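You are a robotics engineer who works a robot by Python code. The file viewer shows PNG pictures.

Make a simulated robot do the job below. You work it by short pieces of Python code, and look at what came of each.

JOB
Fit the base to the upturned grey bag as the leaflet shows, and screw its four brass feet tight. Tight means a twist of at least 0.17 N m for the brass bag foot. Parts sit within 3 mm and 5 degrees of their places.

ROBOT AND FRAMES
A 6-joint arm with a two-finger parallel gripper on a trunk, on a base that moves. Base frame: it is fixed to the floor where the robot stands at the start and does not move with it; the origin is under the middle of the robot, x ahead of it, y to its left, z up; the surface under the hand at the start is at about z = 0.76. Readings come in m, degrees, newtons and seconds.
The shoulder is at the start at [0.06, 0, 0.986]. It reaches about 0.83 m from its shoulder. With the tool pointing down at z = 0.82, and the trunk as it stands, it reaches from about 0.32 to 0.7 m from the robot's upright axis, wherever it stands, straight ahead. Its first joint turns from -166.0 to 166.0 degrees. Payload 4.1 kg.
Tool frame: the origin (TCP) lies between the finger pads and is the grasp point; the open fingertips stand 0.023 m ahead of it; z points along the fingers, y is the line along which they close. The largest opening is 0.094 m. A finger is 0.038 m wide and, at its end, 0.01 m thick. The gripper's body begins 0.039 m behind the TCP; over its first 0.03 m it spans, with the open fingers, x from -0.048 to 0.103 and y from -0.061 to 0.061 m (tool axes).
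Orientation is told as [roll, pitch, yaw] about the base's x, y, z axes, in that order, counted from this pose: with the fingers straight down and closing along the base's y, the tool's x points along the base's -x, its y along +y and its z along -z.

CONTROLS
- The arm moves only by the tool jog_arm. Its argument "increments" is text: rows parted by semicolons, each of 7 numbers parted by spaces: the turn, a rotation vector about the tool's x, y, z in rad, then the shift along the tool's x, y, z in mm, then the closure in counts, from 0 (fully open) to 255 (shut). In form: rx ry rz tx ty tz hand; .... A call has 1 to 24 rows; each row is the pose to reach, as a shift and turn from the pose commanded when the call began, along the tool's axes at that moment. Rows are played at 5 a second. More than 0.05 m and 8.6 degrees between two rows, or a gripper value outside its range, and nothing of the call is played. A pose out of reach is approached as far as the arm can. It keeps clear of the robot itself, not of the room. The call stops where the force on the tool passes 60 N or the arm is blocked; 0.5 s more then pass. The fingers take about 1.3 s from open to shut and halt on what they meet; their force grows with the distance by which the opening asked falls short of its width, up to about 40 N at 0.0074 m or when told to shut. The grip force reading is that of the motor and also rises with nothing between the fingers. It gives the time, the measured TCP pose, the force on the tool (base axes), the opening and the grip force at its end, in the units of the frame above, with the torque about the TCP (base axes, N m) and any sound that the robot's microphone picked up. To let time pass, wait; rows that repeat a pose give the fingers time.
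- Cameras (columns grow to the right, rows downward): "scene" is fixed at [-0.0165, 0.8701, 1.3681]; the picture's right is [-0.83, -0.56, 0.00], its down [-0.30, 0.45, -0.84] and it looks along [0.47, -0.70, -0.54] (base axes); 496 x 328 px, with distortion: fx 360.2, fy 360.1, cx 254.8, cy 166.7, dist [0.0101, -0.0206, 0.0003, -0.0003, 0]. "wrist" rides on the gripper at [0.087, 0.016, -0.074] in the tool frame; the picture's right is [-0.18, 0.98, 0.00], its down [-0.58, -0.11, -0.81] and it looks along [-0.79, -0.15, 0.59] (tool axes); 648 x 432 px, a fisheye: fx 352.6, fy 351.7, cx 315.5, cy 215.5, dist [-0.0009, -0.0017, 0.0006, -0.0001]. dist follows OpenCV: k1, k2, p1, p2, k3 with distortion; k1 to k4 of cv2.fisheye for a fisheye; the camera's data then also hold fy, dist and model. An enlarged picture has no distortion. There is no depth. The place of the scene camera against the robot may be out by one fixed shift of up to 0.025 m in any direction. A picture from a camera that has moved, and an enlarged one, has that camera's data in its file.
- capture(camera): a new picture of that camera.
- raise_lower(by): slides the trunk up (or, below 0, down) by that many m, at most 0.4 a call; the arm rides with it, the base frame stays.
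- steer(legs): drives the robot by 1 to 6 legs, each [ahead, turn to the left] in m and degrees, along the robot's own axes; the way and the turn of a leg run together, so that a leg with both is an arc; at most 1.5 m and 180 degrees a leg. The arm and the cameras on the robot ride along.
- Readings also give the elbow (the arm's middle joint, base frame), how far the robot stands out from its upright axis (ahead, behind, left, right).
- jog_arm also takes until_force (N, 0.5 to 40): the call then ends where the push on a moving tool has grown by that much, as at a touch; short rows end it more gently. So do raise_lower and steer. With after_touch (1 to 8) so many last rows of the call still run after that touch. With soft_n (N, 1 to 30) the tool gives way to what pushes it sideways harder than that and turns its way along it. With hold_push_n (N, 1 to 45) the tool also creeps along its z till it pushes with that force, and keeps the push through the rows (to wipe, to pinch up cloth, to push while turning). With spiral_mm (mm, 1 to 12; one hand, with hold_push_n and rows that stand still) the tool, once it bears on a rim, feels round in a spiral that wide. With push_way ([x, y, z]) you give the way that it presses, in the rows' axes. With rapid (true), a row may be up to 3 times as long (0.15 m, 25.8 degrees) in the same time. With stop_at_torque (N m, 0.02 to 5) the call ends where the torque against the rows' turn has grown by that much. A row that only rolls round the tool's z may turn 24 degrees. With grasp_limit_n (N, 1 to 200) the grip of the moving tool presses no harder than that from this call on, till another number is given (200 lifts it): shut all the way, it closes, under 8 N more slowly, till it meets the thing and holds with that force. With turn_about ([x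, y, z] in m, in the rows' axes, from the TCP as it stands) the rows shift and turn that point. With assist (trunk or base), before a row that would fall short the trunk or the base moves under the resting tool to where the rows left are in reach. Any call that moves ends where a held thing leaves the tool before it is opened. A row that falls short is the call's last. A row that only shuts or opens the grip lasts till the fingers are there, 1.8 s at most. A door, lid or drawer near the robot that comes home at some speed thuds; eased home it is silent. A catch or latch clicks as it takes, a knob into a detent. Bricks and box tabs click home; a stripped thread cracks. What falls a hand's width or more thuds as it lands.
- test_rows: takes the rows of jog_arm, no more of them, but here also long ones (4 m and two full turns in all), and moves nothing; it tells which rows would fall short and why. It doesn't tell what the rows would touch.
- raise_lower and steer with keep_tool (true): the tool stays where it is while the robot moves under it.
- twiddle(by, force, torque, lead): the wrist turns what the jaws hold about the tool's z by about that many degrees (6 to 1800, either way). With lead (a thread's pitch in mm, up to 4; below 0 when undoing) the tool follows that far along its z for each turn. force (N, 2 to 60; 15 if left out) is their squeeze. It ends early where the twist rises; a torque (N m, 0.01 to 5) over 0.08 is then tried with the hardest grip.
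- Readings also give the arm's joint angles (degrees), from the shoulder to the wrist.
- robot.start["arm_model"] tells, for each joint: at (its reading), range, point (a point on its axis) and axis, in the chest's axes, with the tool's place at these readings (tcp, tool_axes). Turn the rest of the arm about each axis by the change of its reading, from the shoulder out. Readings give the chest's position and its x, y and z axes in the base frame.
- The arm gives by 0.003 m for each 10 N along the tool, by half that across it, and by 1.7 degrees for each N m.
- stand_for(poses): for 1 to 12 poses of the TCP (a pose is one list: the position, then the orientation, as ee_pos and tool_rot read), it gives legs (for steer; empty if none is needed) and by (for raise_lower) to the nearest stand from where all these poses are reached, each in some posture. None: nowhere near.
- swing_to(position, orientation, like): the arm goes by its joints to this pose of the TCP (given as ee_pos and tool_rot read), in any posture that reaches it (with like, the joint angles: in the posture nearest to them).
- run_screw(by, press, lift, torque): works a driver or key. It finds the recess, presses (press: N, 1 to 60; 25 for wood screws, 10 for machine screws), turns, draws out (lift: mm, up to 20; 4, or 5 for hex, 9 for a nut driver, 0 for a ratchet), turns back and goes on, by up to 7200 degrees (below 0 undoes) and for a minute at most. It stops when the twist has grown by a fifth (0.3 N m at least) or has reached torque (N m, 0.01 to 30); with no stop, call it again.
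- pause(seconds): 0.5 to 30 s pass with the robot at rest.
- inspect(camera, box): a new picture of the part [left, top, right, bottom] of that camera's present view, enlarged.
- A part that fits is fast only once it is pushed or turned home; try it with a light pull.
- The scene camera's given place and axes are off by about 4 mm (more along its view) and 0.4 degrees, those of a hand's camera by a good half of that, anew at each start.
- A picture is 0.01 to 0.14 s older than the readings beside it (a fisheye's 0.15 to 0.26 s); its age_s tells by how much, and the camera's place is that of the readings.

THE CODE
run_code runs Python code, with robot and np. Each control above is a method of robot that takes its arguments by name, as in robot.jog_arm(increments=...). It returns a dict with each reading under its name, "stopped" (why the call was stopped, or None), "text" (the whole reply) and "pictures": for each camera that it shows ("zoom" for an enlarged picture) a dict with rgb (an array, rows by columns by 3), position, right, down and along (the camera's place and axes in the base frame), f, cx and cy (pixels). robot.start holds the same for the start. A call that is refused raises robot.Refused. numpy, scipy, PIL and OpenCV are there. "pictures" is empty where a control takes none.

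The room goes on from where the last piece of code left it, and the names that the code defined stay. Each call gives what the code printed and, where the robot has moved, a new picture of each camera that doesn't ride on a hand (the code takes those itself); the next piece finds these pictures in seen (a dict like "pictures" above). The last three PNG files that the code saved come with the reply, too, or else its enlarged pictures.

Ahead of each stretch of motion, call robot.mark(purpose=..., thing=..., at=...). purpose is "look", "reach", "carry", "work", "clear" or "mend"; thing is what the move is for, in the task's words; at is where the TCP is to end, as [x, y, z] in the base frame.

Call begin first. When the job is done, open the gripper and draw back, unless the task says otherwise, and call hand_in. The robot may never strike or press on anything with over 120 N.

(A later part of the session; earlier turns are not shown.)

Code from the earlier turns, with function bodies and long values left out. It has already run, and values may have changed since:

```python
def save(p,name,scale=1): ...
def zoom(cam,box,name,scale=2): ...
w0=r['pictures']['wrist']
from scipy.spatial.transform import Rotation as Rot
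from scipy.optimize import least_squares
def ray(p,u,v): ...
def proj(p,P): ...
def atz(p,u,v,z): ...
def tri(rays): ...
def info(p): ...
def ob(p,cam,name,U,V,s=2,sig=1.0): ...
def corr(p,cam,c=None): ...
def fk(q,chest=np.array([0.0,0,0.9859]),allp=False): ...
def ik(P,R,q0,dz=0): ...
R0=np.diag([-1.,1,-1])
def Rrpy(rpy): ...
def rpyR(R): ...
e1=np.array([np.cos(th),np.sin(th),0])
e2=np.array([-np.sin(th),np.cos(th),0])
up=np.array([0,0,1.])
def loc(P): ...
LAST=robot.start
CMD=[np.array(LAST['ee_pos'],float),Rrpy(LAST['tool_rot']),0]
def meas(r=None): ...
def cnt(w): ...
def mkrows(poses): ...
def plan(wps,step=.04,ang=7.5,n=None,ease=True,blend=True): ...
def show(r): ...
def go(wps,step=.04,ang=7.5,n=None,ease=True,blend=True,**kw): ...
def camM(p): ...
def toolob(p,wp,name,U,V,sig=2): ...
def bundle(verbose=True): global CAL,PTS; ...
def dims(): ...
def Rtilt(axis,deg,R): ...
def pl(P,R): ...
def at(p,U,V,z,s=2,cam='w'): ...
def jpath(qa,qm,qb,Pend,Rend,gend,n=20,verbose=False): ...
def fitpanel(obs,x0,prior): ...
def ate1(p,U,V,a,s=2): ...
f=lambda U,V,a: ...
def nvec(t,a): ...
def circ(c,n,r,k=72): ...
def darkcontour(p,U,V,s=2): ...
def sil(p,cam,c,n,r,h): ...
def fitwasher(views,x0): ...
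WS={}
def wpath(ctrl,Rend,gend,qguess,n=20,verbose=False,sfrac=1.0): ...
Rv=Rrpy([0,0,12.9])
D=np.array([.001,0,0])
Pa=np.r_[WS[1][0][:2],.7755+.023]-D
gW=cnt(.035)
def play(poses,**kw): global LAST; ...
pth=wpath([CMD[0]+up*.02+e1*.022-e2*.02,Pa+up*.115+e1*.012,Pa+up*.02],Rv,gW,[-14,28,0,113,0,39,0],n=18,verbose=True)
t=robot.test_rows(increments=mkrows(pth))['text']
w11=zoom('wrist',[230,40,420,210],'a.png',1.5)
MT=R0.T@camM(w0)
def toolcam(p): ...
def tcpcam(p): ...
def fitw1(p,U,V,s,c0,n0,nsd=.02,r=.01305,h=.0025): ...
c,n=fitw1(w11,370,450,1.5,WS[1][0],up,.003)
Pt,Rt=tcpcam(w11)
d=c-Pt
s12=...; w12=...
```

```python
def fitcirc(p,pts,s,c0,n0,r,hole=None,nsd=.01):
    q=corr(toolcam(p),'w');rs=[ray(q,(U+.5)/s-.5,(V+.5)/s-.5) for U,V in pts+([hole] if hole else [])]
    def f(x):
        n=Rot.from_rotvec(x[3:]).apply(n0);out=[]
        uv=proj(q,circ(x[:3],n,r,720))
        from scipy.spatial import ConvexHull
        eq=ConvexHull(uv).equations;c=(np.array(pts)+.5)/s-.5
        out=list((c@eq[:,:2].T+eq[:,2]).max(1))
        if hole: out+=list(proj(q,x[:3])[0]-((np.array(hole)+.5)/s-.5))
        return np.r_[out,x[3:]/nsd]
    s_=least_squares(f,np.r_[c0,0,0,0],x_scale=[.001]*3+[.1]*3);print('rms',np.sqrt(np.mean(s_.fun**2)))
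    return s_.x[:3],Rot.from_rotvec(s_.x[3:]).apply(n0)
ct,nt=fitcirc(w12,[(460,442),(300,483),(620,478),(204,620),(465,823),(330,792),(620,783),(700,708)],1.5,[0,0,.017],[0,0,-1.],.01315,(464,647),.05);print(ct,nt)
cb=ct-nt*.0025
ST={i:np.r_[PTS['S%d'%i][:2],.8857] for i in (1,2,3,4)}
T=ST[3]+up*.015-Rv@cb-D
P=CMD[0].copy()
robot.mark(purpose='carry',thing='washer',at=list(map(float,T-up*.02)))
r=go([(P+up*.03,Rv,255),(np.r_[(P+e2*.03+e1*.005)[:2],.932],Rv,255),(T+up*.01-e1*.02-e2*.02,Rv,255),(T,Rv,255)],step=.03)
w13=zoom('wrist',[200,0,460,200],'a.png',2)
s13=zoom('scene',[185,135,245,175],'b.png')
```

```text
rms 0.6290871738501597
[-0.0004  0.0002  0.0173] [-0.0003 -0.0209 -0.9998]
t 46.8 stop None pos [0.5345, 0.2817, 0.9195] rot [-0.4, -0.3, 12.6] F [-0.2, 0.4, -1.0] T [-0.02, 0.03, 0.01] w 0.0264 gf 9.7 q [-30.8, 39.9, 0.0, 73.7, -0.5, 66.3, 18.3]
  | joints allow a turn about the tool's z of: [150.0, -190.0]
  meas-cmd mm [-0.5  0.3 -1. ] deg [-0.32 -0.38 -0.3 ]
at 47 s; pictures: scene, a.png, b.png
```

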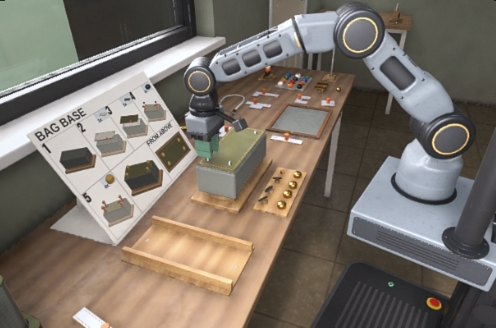

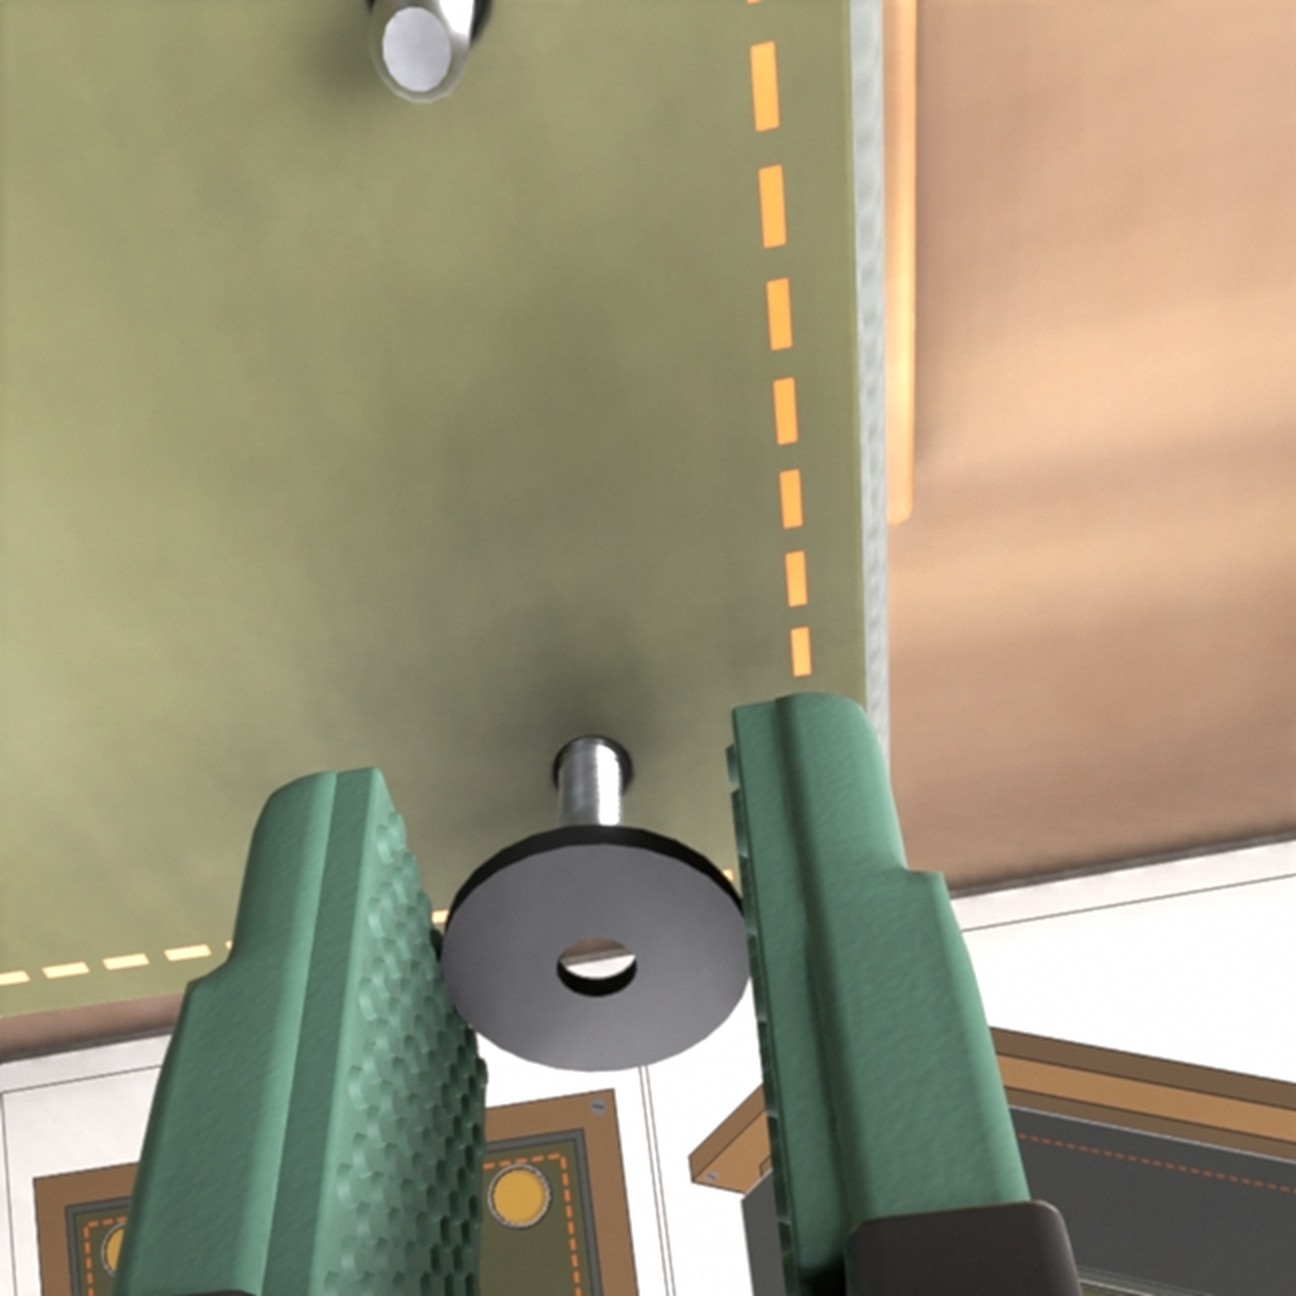

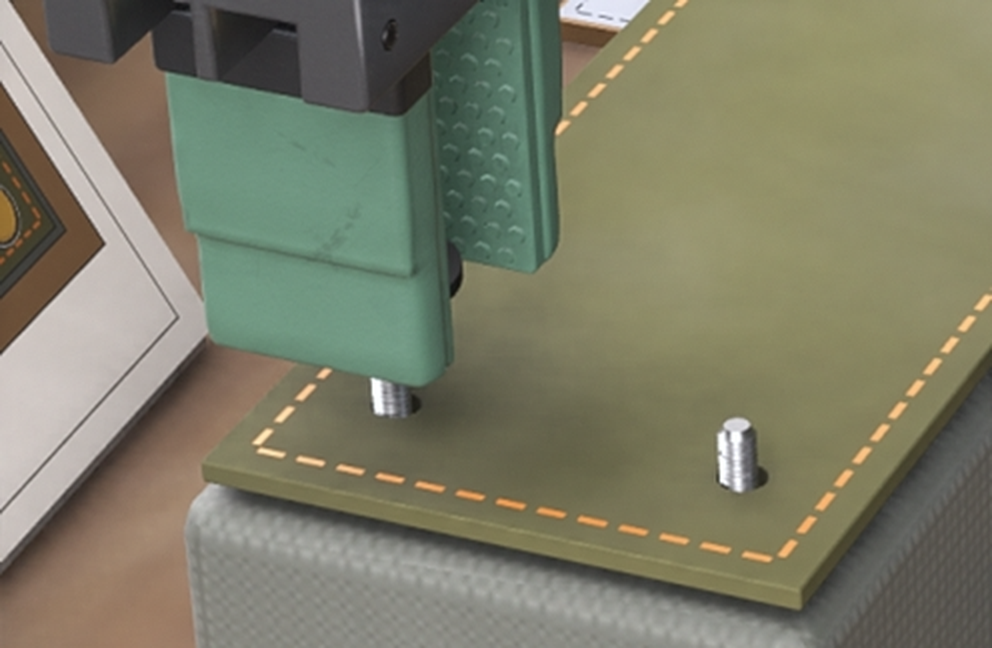

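```python
Pt,Rt=tcpcam(w13);wb_=Pt+Rt@cb;print('washer bottom',loc(wb_),proj(corr(w13,'w'),Pt+Rt@ct)*2+.5)
for dz in (-.001,0,.001):
    print(dz,'S4',loc(at(w13,416,49,.8857+dz)),'S3hole',loc(at(w13,593,768,.8757+dz)),'S3axis',loc(at(w13,591,820,.8835+dz)),'edge',loc(at(w13,0,1014,.8757+dz)),loc(at(w13,852,20,.8757+dz)),loc(at(w13,864,690,.8757+dz)))
print('green holes',loc(at(s13,741,477,.8757,cam='s')),loc(at(s13,396,404,.8757,cam='s')),'S4',loc(at(s13,736,424,.8857,cam='s')),'corners',loc(at(s13,201,464,.8757,cam='s')),loc(at(s13,801,592,.8757,cam='s')))
```

```text
washer bottom [0.0306 0.0896 0.9001] [[596.5684 967.549 ]]
-0.001 S4 [-0.0285  0.0891  0.8847] S3hole [0.0313 0.0894 0.8747] S3axis [0.0312 0.0892 0.8825] edge [0.052  0.0158 0.8747] [-0.0222  0.1158  0.8747] [0.0275 0.1154 0.8747]
0 S4 [-0.0288  0.0892  0.8857] S3hole [0.0305 0.0895 0.8757] S3axis [0.0304 0.0893 0.8835] edge [0.0511 0.0165 0.8757] [-0.0225  0.1156  0.8757] [0.0268 0.1153 0.8757]
0.001 S4 [-0.029   0.0893  0.8867] S3hole [0.0298 0.0896 0.8767] S3axis [0.0296 0.0894 0.8845] edge [0.0502 0.0173 0.8767] [-0.0228  0.1155  0.8767] [0.0261 0.1152 0.8767]
green holes [-0.0297  0.0889  0.8757] [0.0299 0.0886 0.8757] S4 [-0.0296  0.0896  0.8857] corners [0.05   0.1152 0.8757] [-0.0514  0.1151  0.8757]
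at 47 s; pictures: none, as the robot has not moved
```

```python
P=CMD[0]+e1*.0004-e2*.0003
r=play([(P-up*d,Rv,255) for d in (.004,.008,.012,.0145,.0165,.018,.0195)],until_force=6)
w14=zoom('wrist',[260,70,390,200],'a.png',1.5)
s14=zoom('scene',[185,135,245,175],'b.png')
```

```text
t 48.8 stop stopped in row 7: the force on the tool changed by as much as was asked; the commanded pose now lies on the row's line, as far along as the tool got pos [0.5358, 0.2814, 0.904] rot [-0.4, -0.4, 12.6] F [-0.8, -0.8, -0.3] T [0.03, 0.02, 0.0] w 0.0264 gf 9.8 q [-30.7, 41.2, 0.0, 74.2, -0.4, 64.4, 18.2]
  | joints allow a turn about the tool's z of: [150.0, -190.0]
  meas-cmd mm [0. 0. 0.] deg [0. 0. 0.]
at 49 s; pictures: scene, a.png, b.png
```

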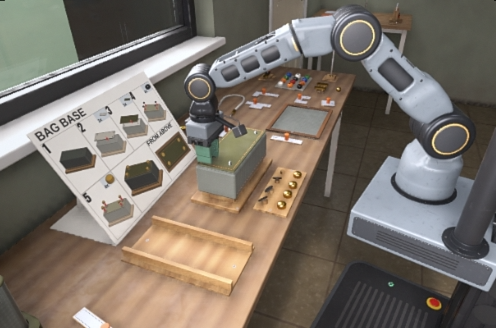

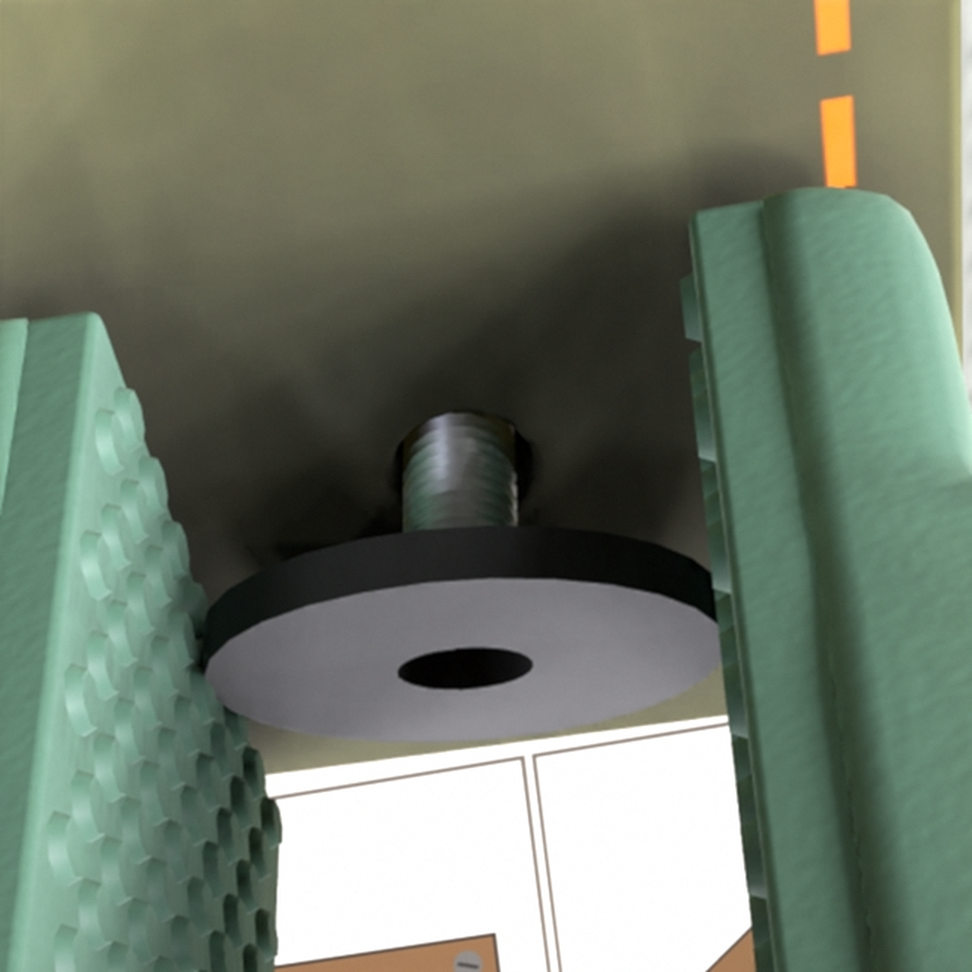

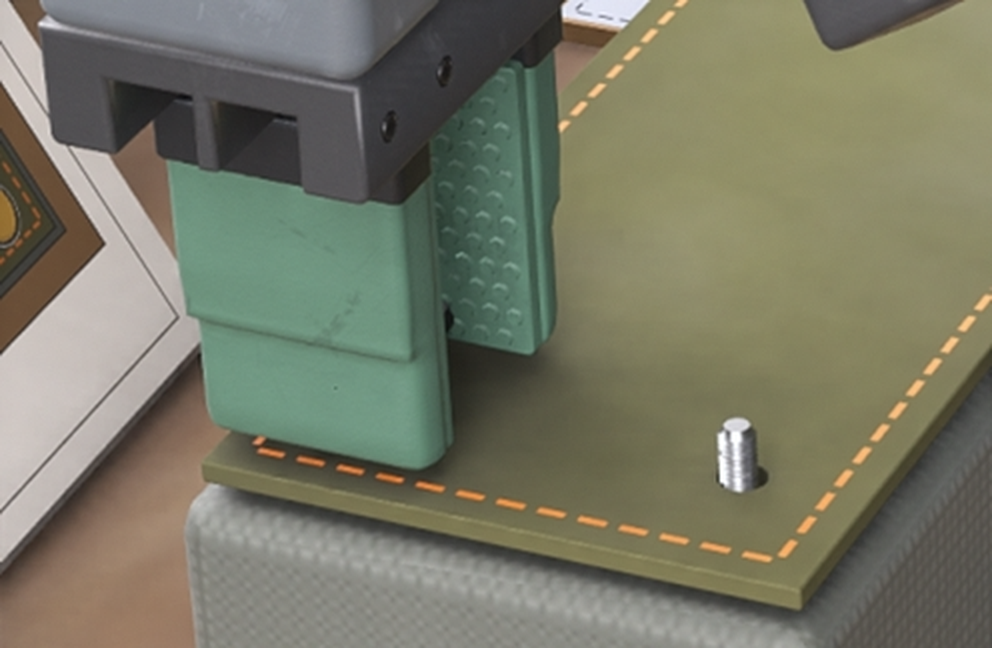

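```python
ct2,nt2=fitcirc(w14,[(500,577),(320,603),(650,589),(206,668),(430,741),(300,729),(600,717),(700,668)],1.5,[0,0,.017],[-.5,0,-.866],.01315,(465.5,668),.5);print(ct2,nt2,np.degrees(np.arcsin(nt2[0])))
w14b=zoom('wrist',[200,0,460,200],'a.png',2)
Pt,Rt=tcpcam(w14);print('top',loc(Pt+Rt@ct2),'bottom',loc(Pt+Rt@(ct2-nt2*.0025)))
for dz in (-.001,0,.001):
    print(dz,'S3hole',loc(at(w14,463,466,.8757+dz,1.5)),'near rim',loc(at(w14,461,410,.8757+dz,1.5)),'edge',loc(at(w14,270,773,.8757+dz,1.5)),loc(at(w14,724,716,.8757+dz,1.5)))
print(np.linalg.norm(at(w14,402,500,.878,1.5)-at(w14,518,497,.878,1.5)),np.linalg.norm(at(w14,398,673,.888,1.5)-at(w14,533,663,.888,1.5)))
```

```text
rms 1.0382498451254707
[-0.0017 -0.0001  0.0173] [-0.4733 -0.02   -0.8807] -28.24786167190318
top [0.032  0.0887 0.8865] bottom [0.0308 0.0887 0.8843]
-0.001 S3hole [0.029  0.0893 0.8747] near rim [0.0253 0.0899 0.8747] edge [0.0502 0.0737 0.8747] [0.0504 0.1013 0.8747]
0 S3hole [0.0281 0.0895 0.8757] near rim [0.0245 0.09   0.8757] edge [0.0491 0.074  0.8757] [0.0494 0.1014 0.8757]
0.001 S3hole [0.0273 0.0896 0.8767] near rim [0.0237 0.0901 0.8767] edge [0.0481 0.0742 0.8767] [0.0484 0.1014 0.8767]
0.0060476823293301426 0.006843317801767311
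at 49 s; pictures: a.png
```

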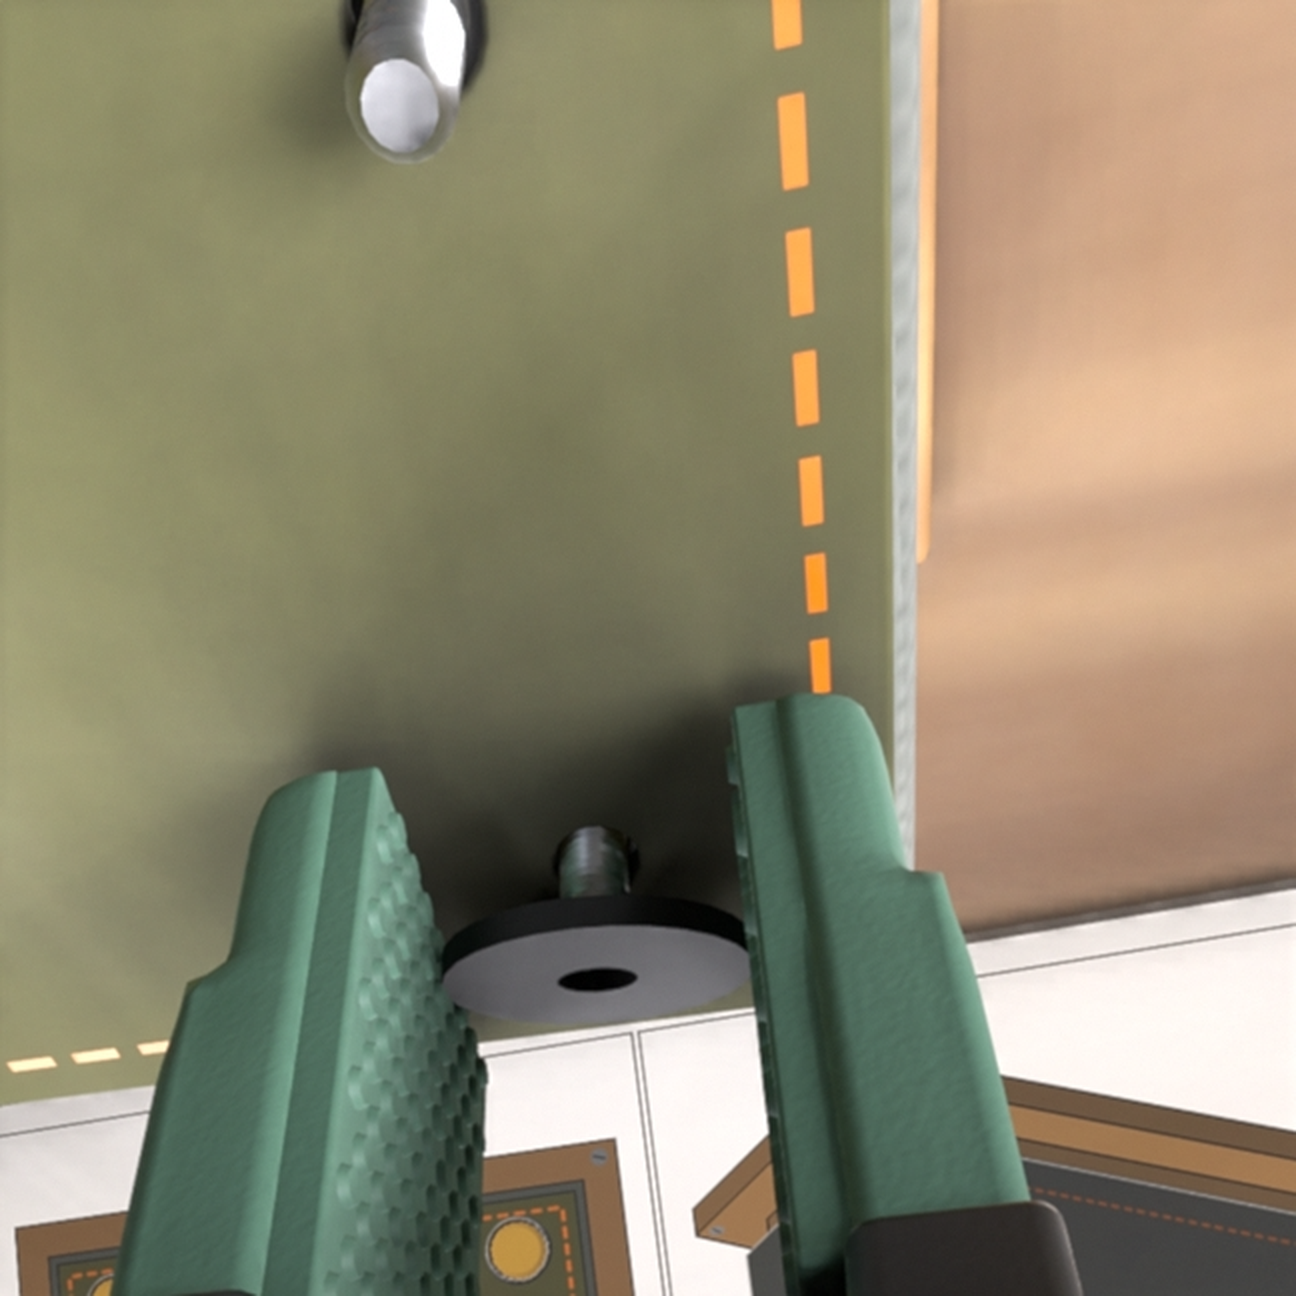

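```python
for dz in (-.003,-.002,-.001,0):
    a=loc(at(w14b,399,105,.8857+dz));b=loc(at(w14,461,410,.8757+dz,1.5));print(dz,a,b[0]+.0032-a[0],loc(at(w14,270,773,.8757+dz,1.5))[0]-a[0])
for dz in (-.002,-.001,0):
    a=loc(at(w13,416,49,.8857+dz));b=loc(at(w13,592,735,.8757+dz));print(dz,a,b[0]+.0032-a[0],loc(at(w13,0,1014,.8757+dz))[0]-a[0])
print(loc(Pt+Rt@cb),loc(tcpcam(w13)[0]),loc(Pt))
```

```text
-0.003 [-0.0299  0.0888  0.8827] 0.05998566070673382 0.08211668635186739
-0.002 [-0.0301  0.089   0.8837] 0.05946303001002973 0.08134920132399262
-0.001 [-0.0304  0.0891  0.8847] 0.05894039931332562 0.08058171629611785
0 [-0.0307  0.0893  0.8857] 0.05841776861662151 0.07981423126824308
-0.002 [-0.0283  0.0889  0.8837] 0.059762840284863936 0.08118665716475315
-0.001 [-0.0285  0.0891  0.8847] 0.05930618193899172 0.08052196332764872
0 [-0.0288  0.0892  0.8857] 0.05884952359311936 0.07985726949054428
[0.0307 0.089  0.884 ] [0.0301 0.0895 0.92  ] [0.0302 0.0888 0.9038]
at 49 s; pictures: none, as the robot has not moved
```

```python
robot.mark(purpose='mend',thing='washer',at=list(map(float,CMD[0]-e1*.0025-up*.005)))
P=CMD[0].copy();R=CMD[1]
r=play([(P-e1*.0012,R,255),(P-e1*.0018-up*.001,R,255),(P-e1*.0022-up*.002,R,255)],grasp_limit_n=4)
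w14b=zoom('wrist',[200,0,460,200],'a.png',2)
w14=zoom('wrist',[260,70,390,200],'b.png',1.5)
```

```text
t 49.8 stop None pos [0.5347, 0.2812, 0.904] rot [-0.3, -0.4, 12.7] F [1.6, 1.4, 0.5] T [0.0, -0.02, 0.01] w 0.0267 gf 5.1 q [-30.7, 40.6, 0.0, 75.3, -0.4, 63.8, 18.2]
  | joints allow a turn about the tool's z of: [150.0, -190.0]
  meas-cmd mm [1.  0.3 2. ] deg [0.1  0.02 0.1 ]
at 50 s; pictures: scene, a.png, b.png
```

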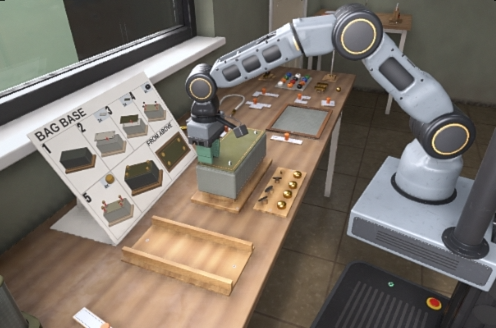

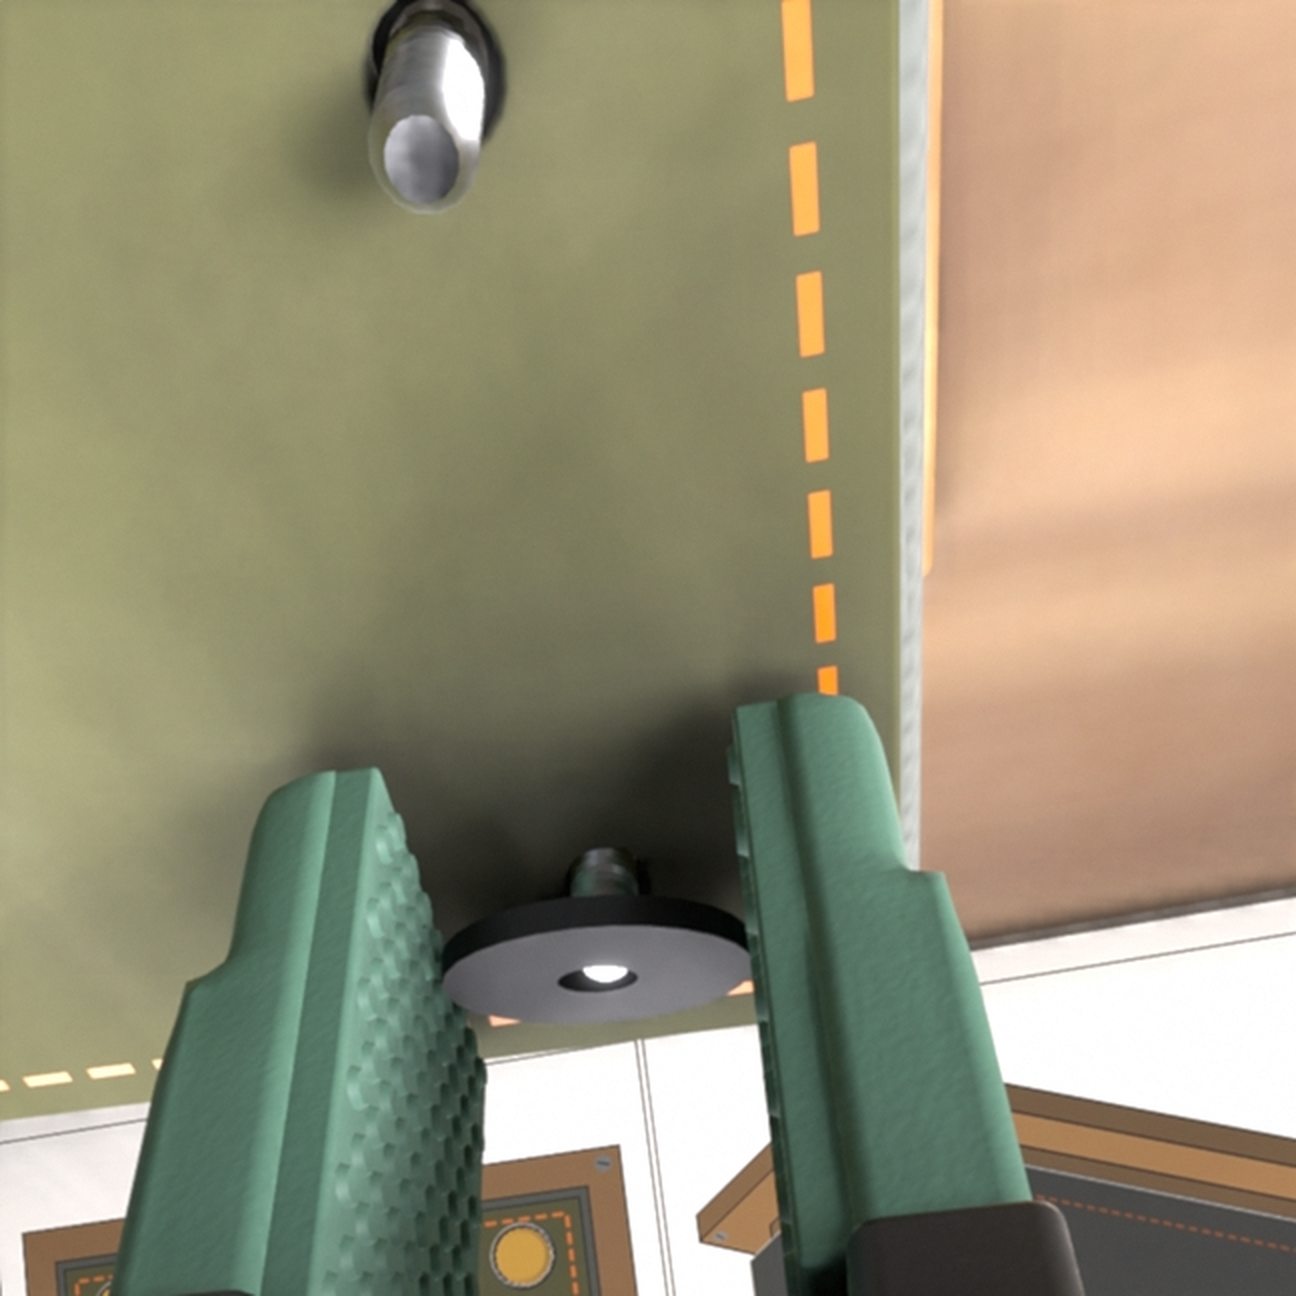

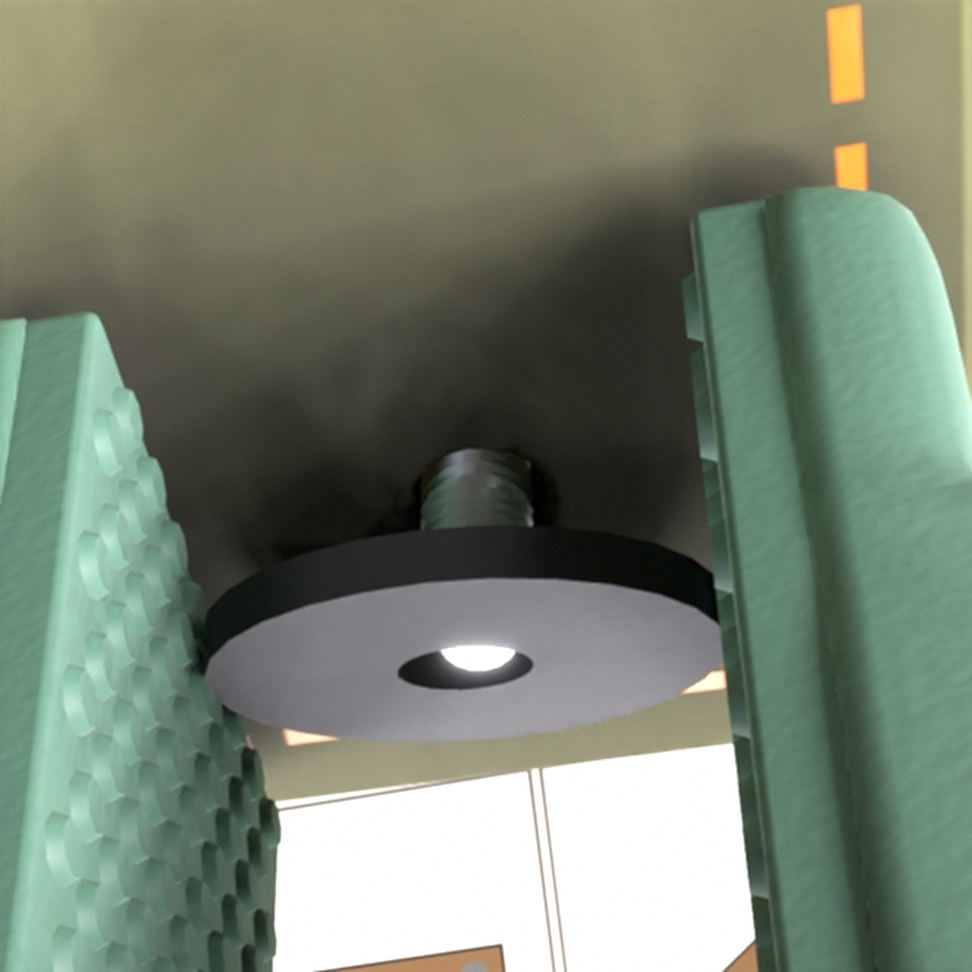

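```python
Pt,Rt=tcpcam(w14)
for dz in (-.002,-.001,0,.001):
    a=loc(at(w14b,421,159,.8857+dz));b=loc(at(w14,475,448,.8757+dz,1.5));print(dz,a,b[0]+.0032-a[0],loc(at(w14,479,671,.8857+dz,1.5))-[.002,0,0])
print('top',loc(Pt+Rt@ct2),'bottom',loc(Pt+Rt@(ct2-nt2*.0025)),'tips',Pt[2]-.023)
```

```text
-0.002 [-0.029   0.0882  0.8837] 0.059979317239047925 [0.0324 0.0877 0.8837]
-0.001 [-0.0293  0.0883  0.8847] 0.05945679887476206 [0.0314 0.0879 0.8847]
0 [-0.0296  0.0885  0.8857] 0.05893428051047617 [0.0304 0.088  0.8857]
0.001 [-0.0299  0.0886  0.8867] 0.05841176214619024 [0.0294 0.0882 0.8867]
top [0.0304 0.0875 0.8872] bottom [0.0292 0.0875 0.885 ] tips 0.88155170883
at 50 s; pictures: none, as the robot has not moved
```

```python
P=CMD[0]+e2*.0006;R=CMD[1]
r=play([(P-e1*.0003-up*.0012,R,255),(P-e1*.0006-up*.0025,R,255),(P-e1*.0009-up*.004,R,255)])
w14=zoom('wrist',[260,70,390,200],'b.png',1.5)
```

```text
t 50.8 stop None pos [0.533, 0.2807, 0.8997] rot [-0.2, -0.5, 12.6] F [1.9, 1.5, 1.9] T [0.05, -0.03, -0.02] w 0.0268 gf 5.1 q [-30.8, 40.7, 0.0, 75.8, -0.4, 63.1, 18.3]
  | joints allow a turn about the tool's z of: [150.0, -190.0]
  meas-cmd mm [ 0.4 -0.6  1.7] deg [ 0.22 -0.05  0.  ]
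at 51 s; pictures: scene, b.png
```

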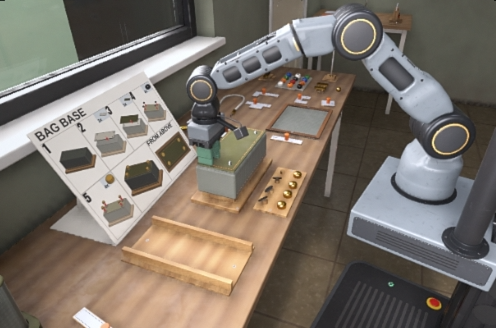

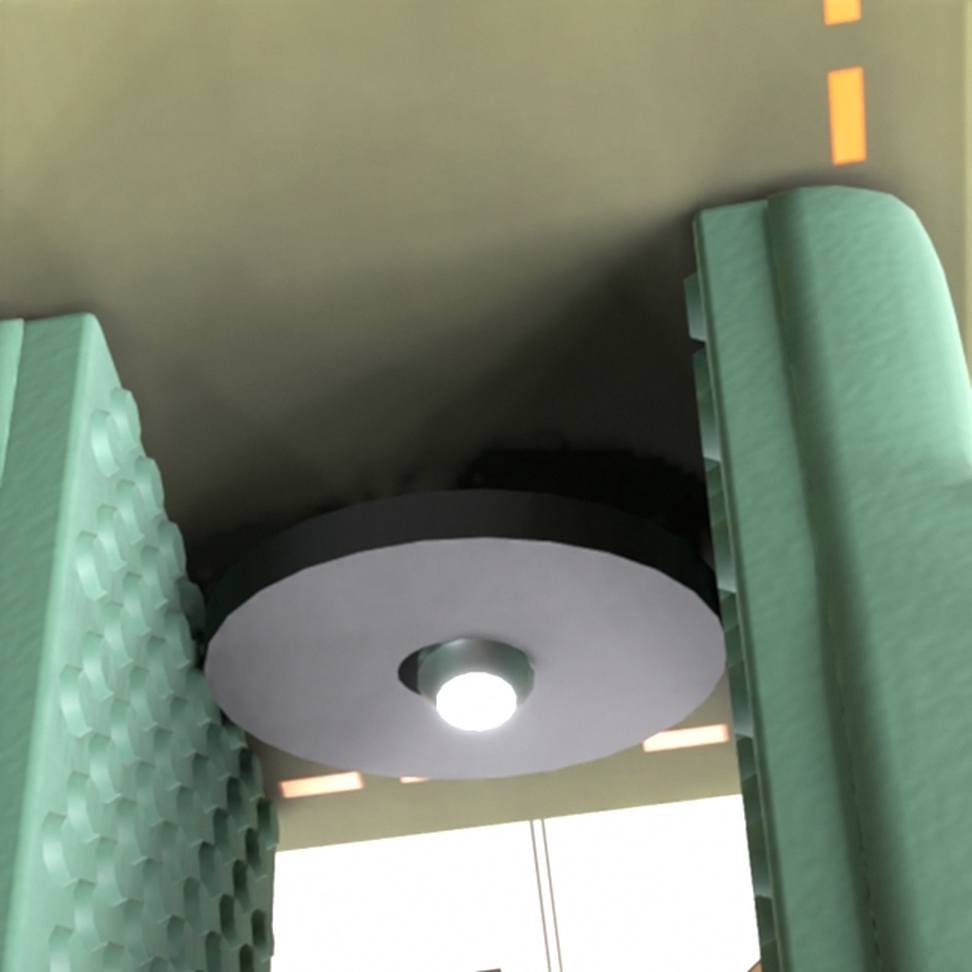

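```python
Pt,Rt=tcpcam(w12)
for y in (0,.015,.026):
    print(y,proj(corr(s12,'s'),[Pt+Rt@[-.048,y,-.055],Pt+Rt@[-.026,.0485,-.039],Pt+Rt@[.026,.0485,-.039]])*2)
P=CMD[0]-up*.0015;R=CMD[1]
robot.mark(purpose='clear',thing='washer',at=list(map(float,P+up*.025)))
r=play([(P,R,255),(P,R,gW),(P+up*.006,R,gW),(P+up*.018,R,gW),(P+up*.025,R,gW)])
w15=zoom('wrist',[260,20,390,150],'a.png',1.5)
s15=zoom('scene',[185,135,245,175],'b.png')
```

```text
0 [[321.0311  60.5191]
 [337.6583 218.9559]
 [533.5185 259.3409]]
0.015 [[301.9027  87.1259]
 [337.6583 218.9559]
 [533.5185 259.3409]]
0.026 [[287.5927 107.0305]
 [337.6583 218.9559]
 [533.5185 259.3409]]
t 52.6 stop None pos [0.5324, 0.2803, 0.922] rot [-0.1, -0.5, 12.7] F [-0.2, -0.1, -0.3] T [0.0, 0.05, -0.02] w 0.0338 gf 0.1 q [-30.7, 39.1, 0.0, 74.6, -0.2, 66.0, 18.1]
  | joints allow a turn about the tool's z of: [150.0, -190.0]
  meas-cmd mm [-0.2 -1.   0.5] deg [ 0.31 -0.03  0.1 ]
at 53 s; pictures: scene, a.png, b.png
```

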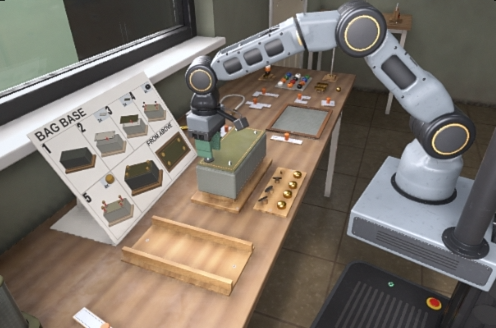

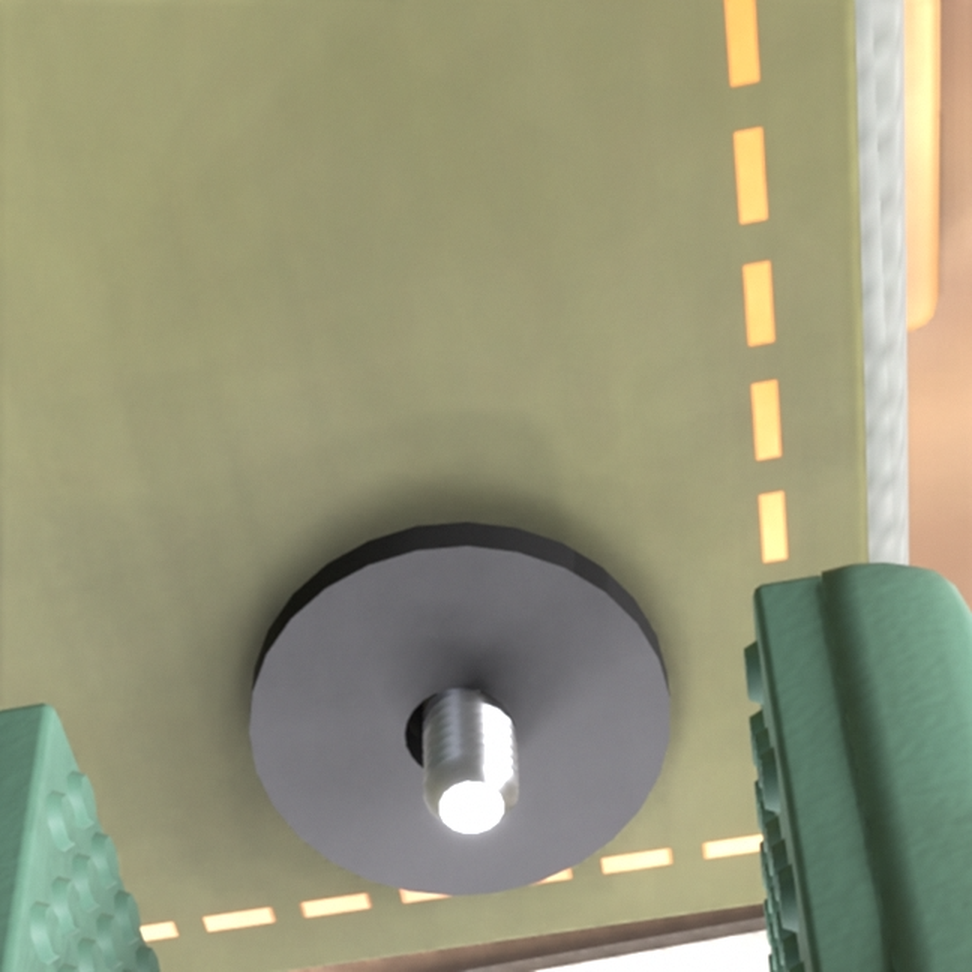

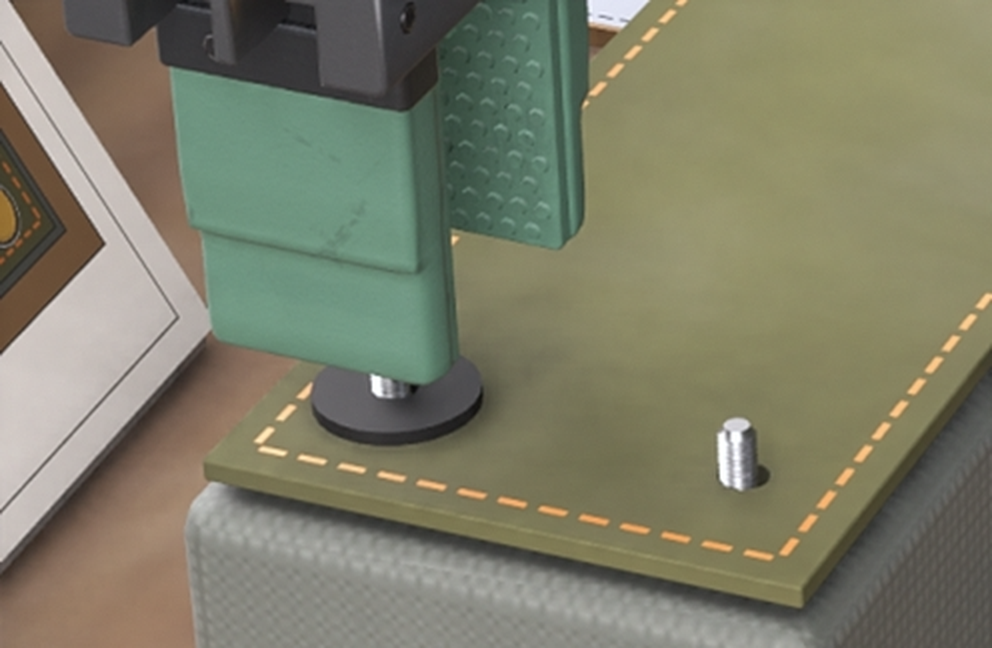

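```python
def wpose(i,off=.006):
    c,n=WS[i];az=np.degrees(np.arctan2(n[1],n[0]));R=Rrpy([0,0,az]);return np.r_[c[:2],.7775]+R[:,0]*off+up*.019-D,R
Pa,Ra=wpose(4)
robot.mark(purpose='reach',thing='washer',at=list(map(float,Pa)))
r=go([(np.r_[Pa[:2],.93],Ra,gW),(Pa+up*.017,Ra,gW)],step=.03)
w16=zoom('wrist',[250,50,400,200],'a.png',1.5)
s16=zoom('scene',[225,150,315,220],'b.png')
```

```text
t 55.3 stop None pos [0.3964, 0.2318, 0.8153] rot [0.3, 0.1, -10.2] F [-0.4, 1.0, 0.5] T [0.01, 0.02, 0.01] w 0.0338 gf 0.1 q [-34.4, 28.0, 0.0, 115.4, 0.4, 36.5, 44.2]
  | joints allow a turn about the tool's z of: [120.0, -210.0]
  meas-cmd mm [ 0.6 -1.5  1.8] deg [0.31 0.04 0.2 ]
at 55 s; pictures: scene, a.png, b.png
```

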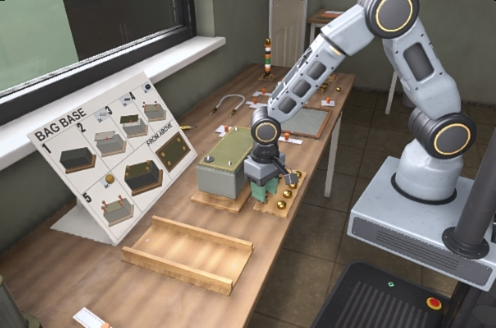

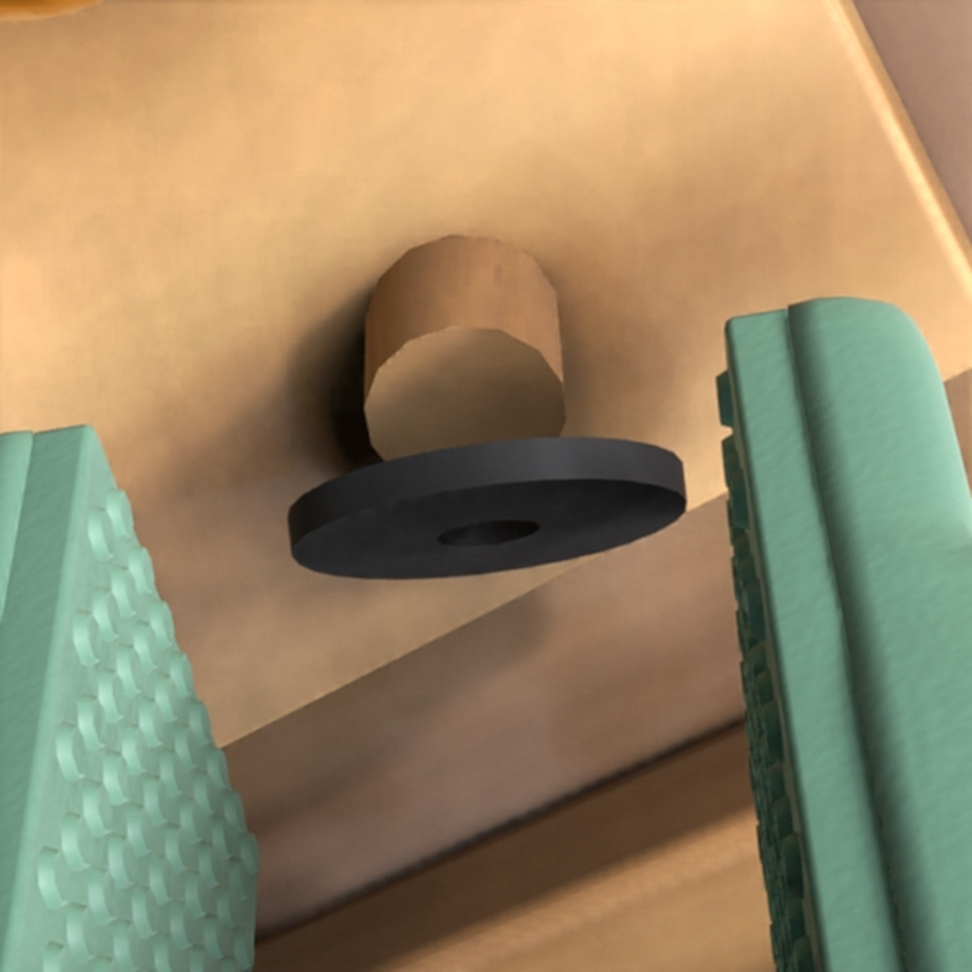

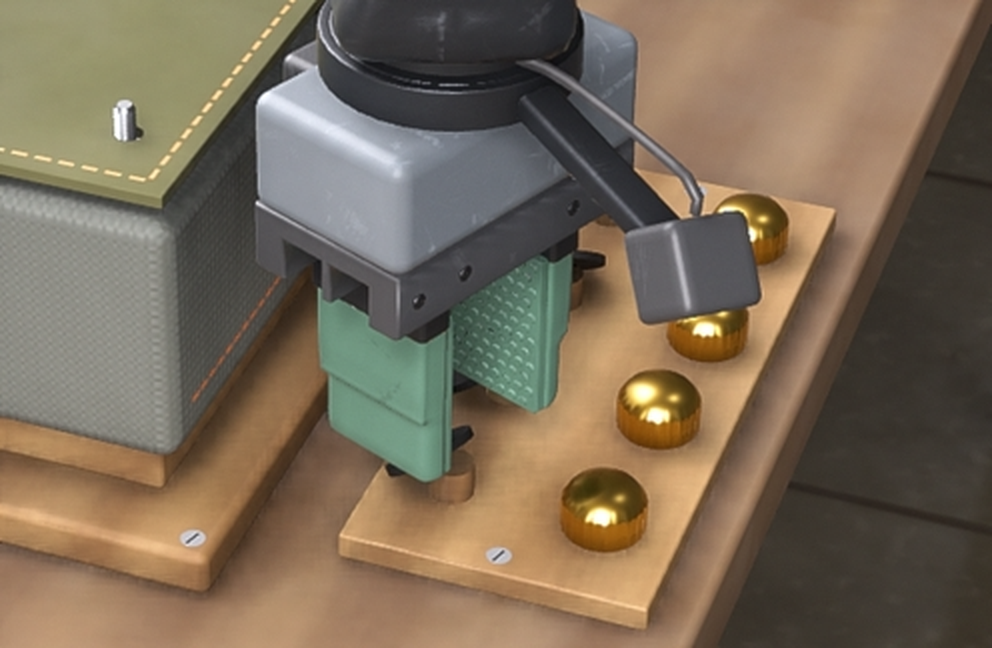

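```python
c,n=fitw1(w16,370,520,1.5,WS[4][0],WS[4][1],.05,r=.01315);Pt,Rt=tcpcam(w16);print(loc(c),n,'az',np.degrees(np.arctan2(n[1],n[0])),'in tool',Rt.T@(c-Pt))
peg=at(w16,465,412,c[2]+.0005,1.5);print('peg',loc(peg),Rt.T@(peg-c))
T=CMD[0]+(c-Pt)+Ra[:,0]*.006+Ra[:,1]*.0005+up*.0195;print(T-CMD[0])
if np.linalg.norm((T-CMD[0])[:2])<.005 and abs(T[2]-CMD[0][2]+.018)<.003:
    r=go([(T,Ra,None)],n=4)
    w17=zoom('wrist',[260,70,390,200],'b.png',1.2)
    r=play([(T,Ra,255)],grasp_limit_n=8)
    w17=zoom('wrist',[260,70,390,200],'a.png',1.5)
```

```text
rms 26.055815784314042
[-0.1153  0.0709  0.7803] [ 0.5853 -0.158   0.7953] az -15.10898745112417 in tool [-0.0003  0.0013  0.0344]
peg [-0.1223  0.0745  0.7808] [ 0.0079  0.0005 -0.0005]
[-0.0053  0.0029 -0.0149]
at 55 s; pictures: none, as the robot has not moved
```

```python
ct,nt=fitcirc(w16,[(292,550),(370,504),(470,486),(580,479),(665,488),(686,505),(620,546),(500,571),(390,578),(320,571)],1.5,[-.006,0,.037],[-.64,0,-.766],.01315,(489,532.5),.5)
cm=ct-nt*.00125;c=Pt+Rt@cm;print(cm,nt,loc(c))
peg=at(w16,465,412,c[2]+.0005,1.5);print('peg',loc(peg),Rt.T@(peg-c))
T=CMD[0]+(c-Pt)+Ra[:,0]*.006+Ra[:,1]*.0005+up*.0195;print(T-CMD[0])
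if np.linalg.norm((T-CMD[0])[:2])<.005 and abs(T[2]-CMD[0][2]+.018)<.003:
    r=go([(T,Ra,None)],n=4)
    w17=zoom('wrist',[260,70,390,200],'b.png',1.2)
    r=play([(T,Ra,255)],grasp_limit_n=8)
    w17=zoom('wrist',[260,70,390,200],'a.png',1.5)
```

```text
rms 0.41093566844142576
[-0.0026  0.0016  0.0367] [-0.6179 -0.0115 -0.7839] [-0.113   0.0703  0.778 ]
peg [-0.1208  0.0736  0.7785] [ 0.0085 -0.     -0.0005]
[-0.003   0.0028 -0.0172]
t 56.6 stop None pos [0.3923, 0.2357, 0.7973] rot [0.4, 0.1, -10.2] F [-0.3, 0.0, -0.7] T [0.02, -0.04, 0.01] w 0.0338 gf 0.1 q [-35.1, 30.4, 0.0, 115.6, 0.4, 33.9, 44.9]
  | joints allow a turn about the tool's z of: [120.0, -210.0]
  meas-cmd mm [-0.5 -0.4  1. ] deg [0.41 0.03 0.2 ]
t 57.7 stop None pos [0.3923, 0.236, 0.7971] rot [0.4, 0.1, -10.2] F [0.5, -0.5, -0.8] T [-0.01, -0.02, -0.03] w 0.0254 gf 5.4 q [-35.1, 30.4, 0.0, 115.6, 0.4, 33.9, 45.0]
  | mean force: [0.0, -0.18, -0.18] | joints allow a turn about the tool's z of: [120.0, -210.0]
  meas-cmd mm [-0.5 -0.1  0.8] deg [0.41 0.03 0.2 ]
at 58 s; pictures: scene, b.png, a.png
```

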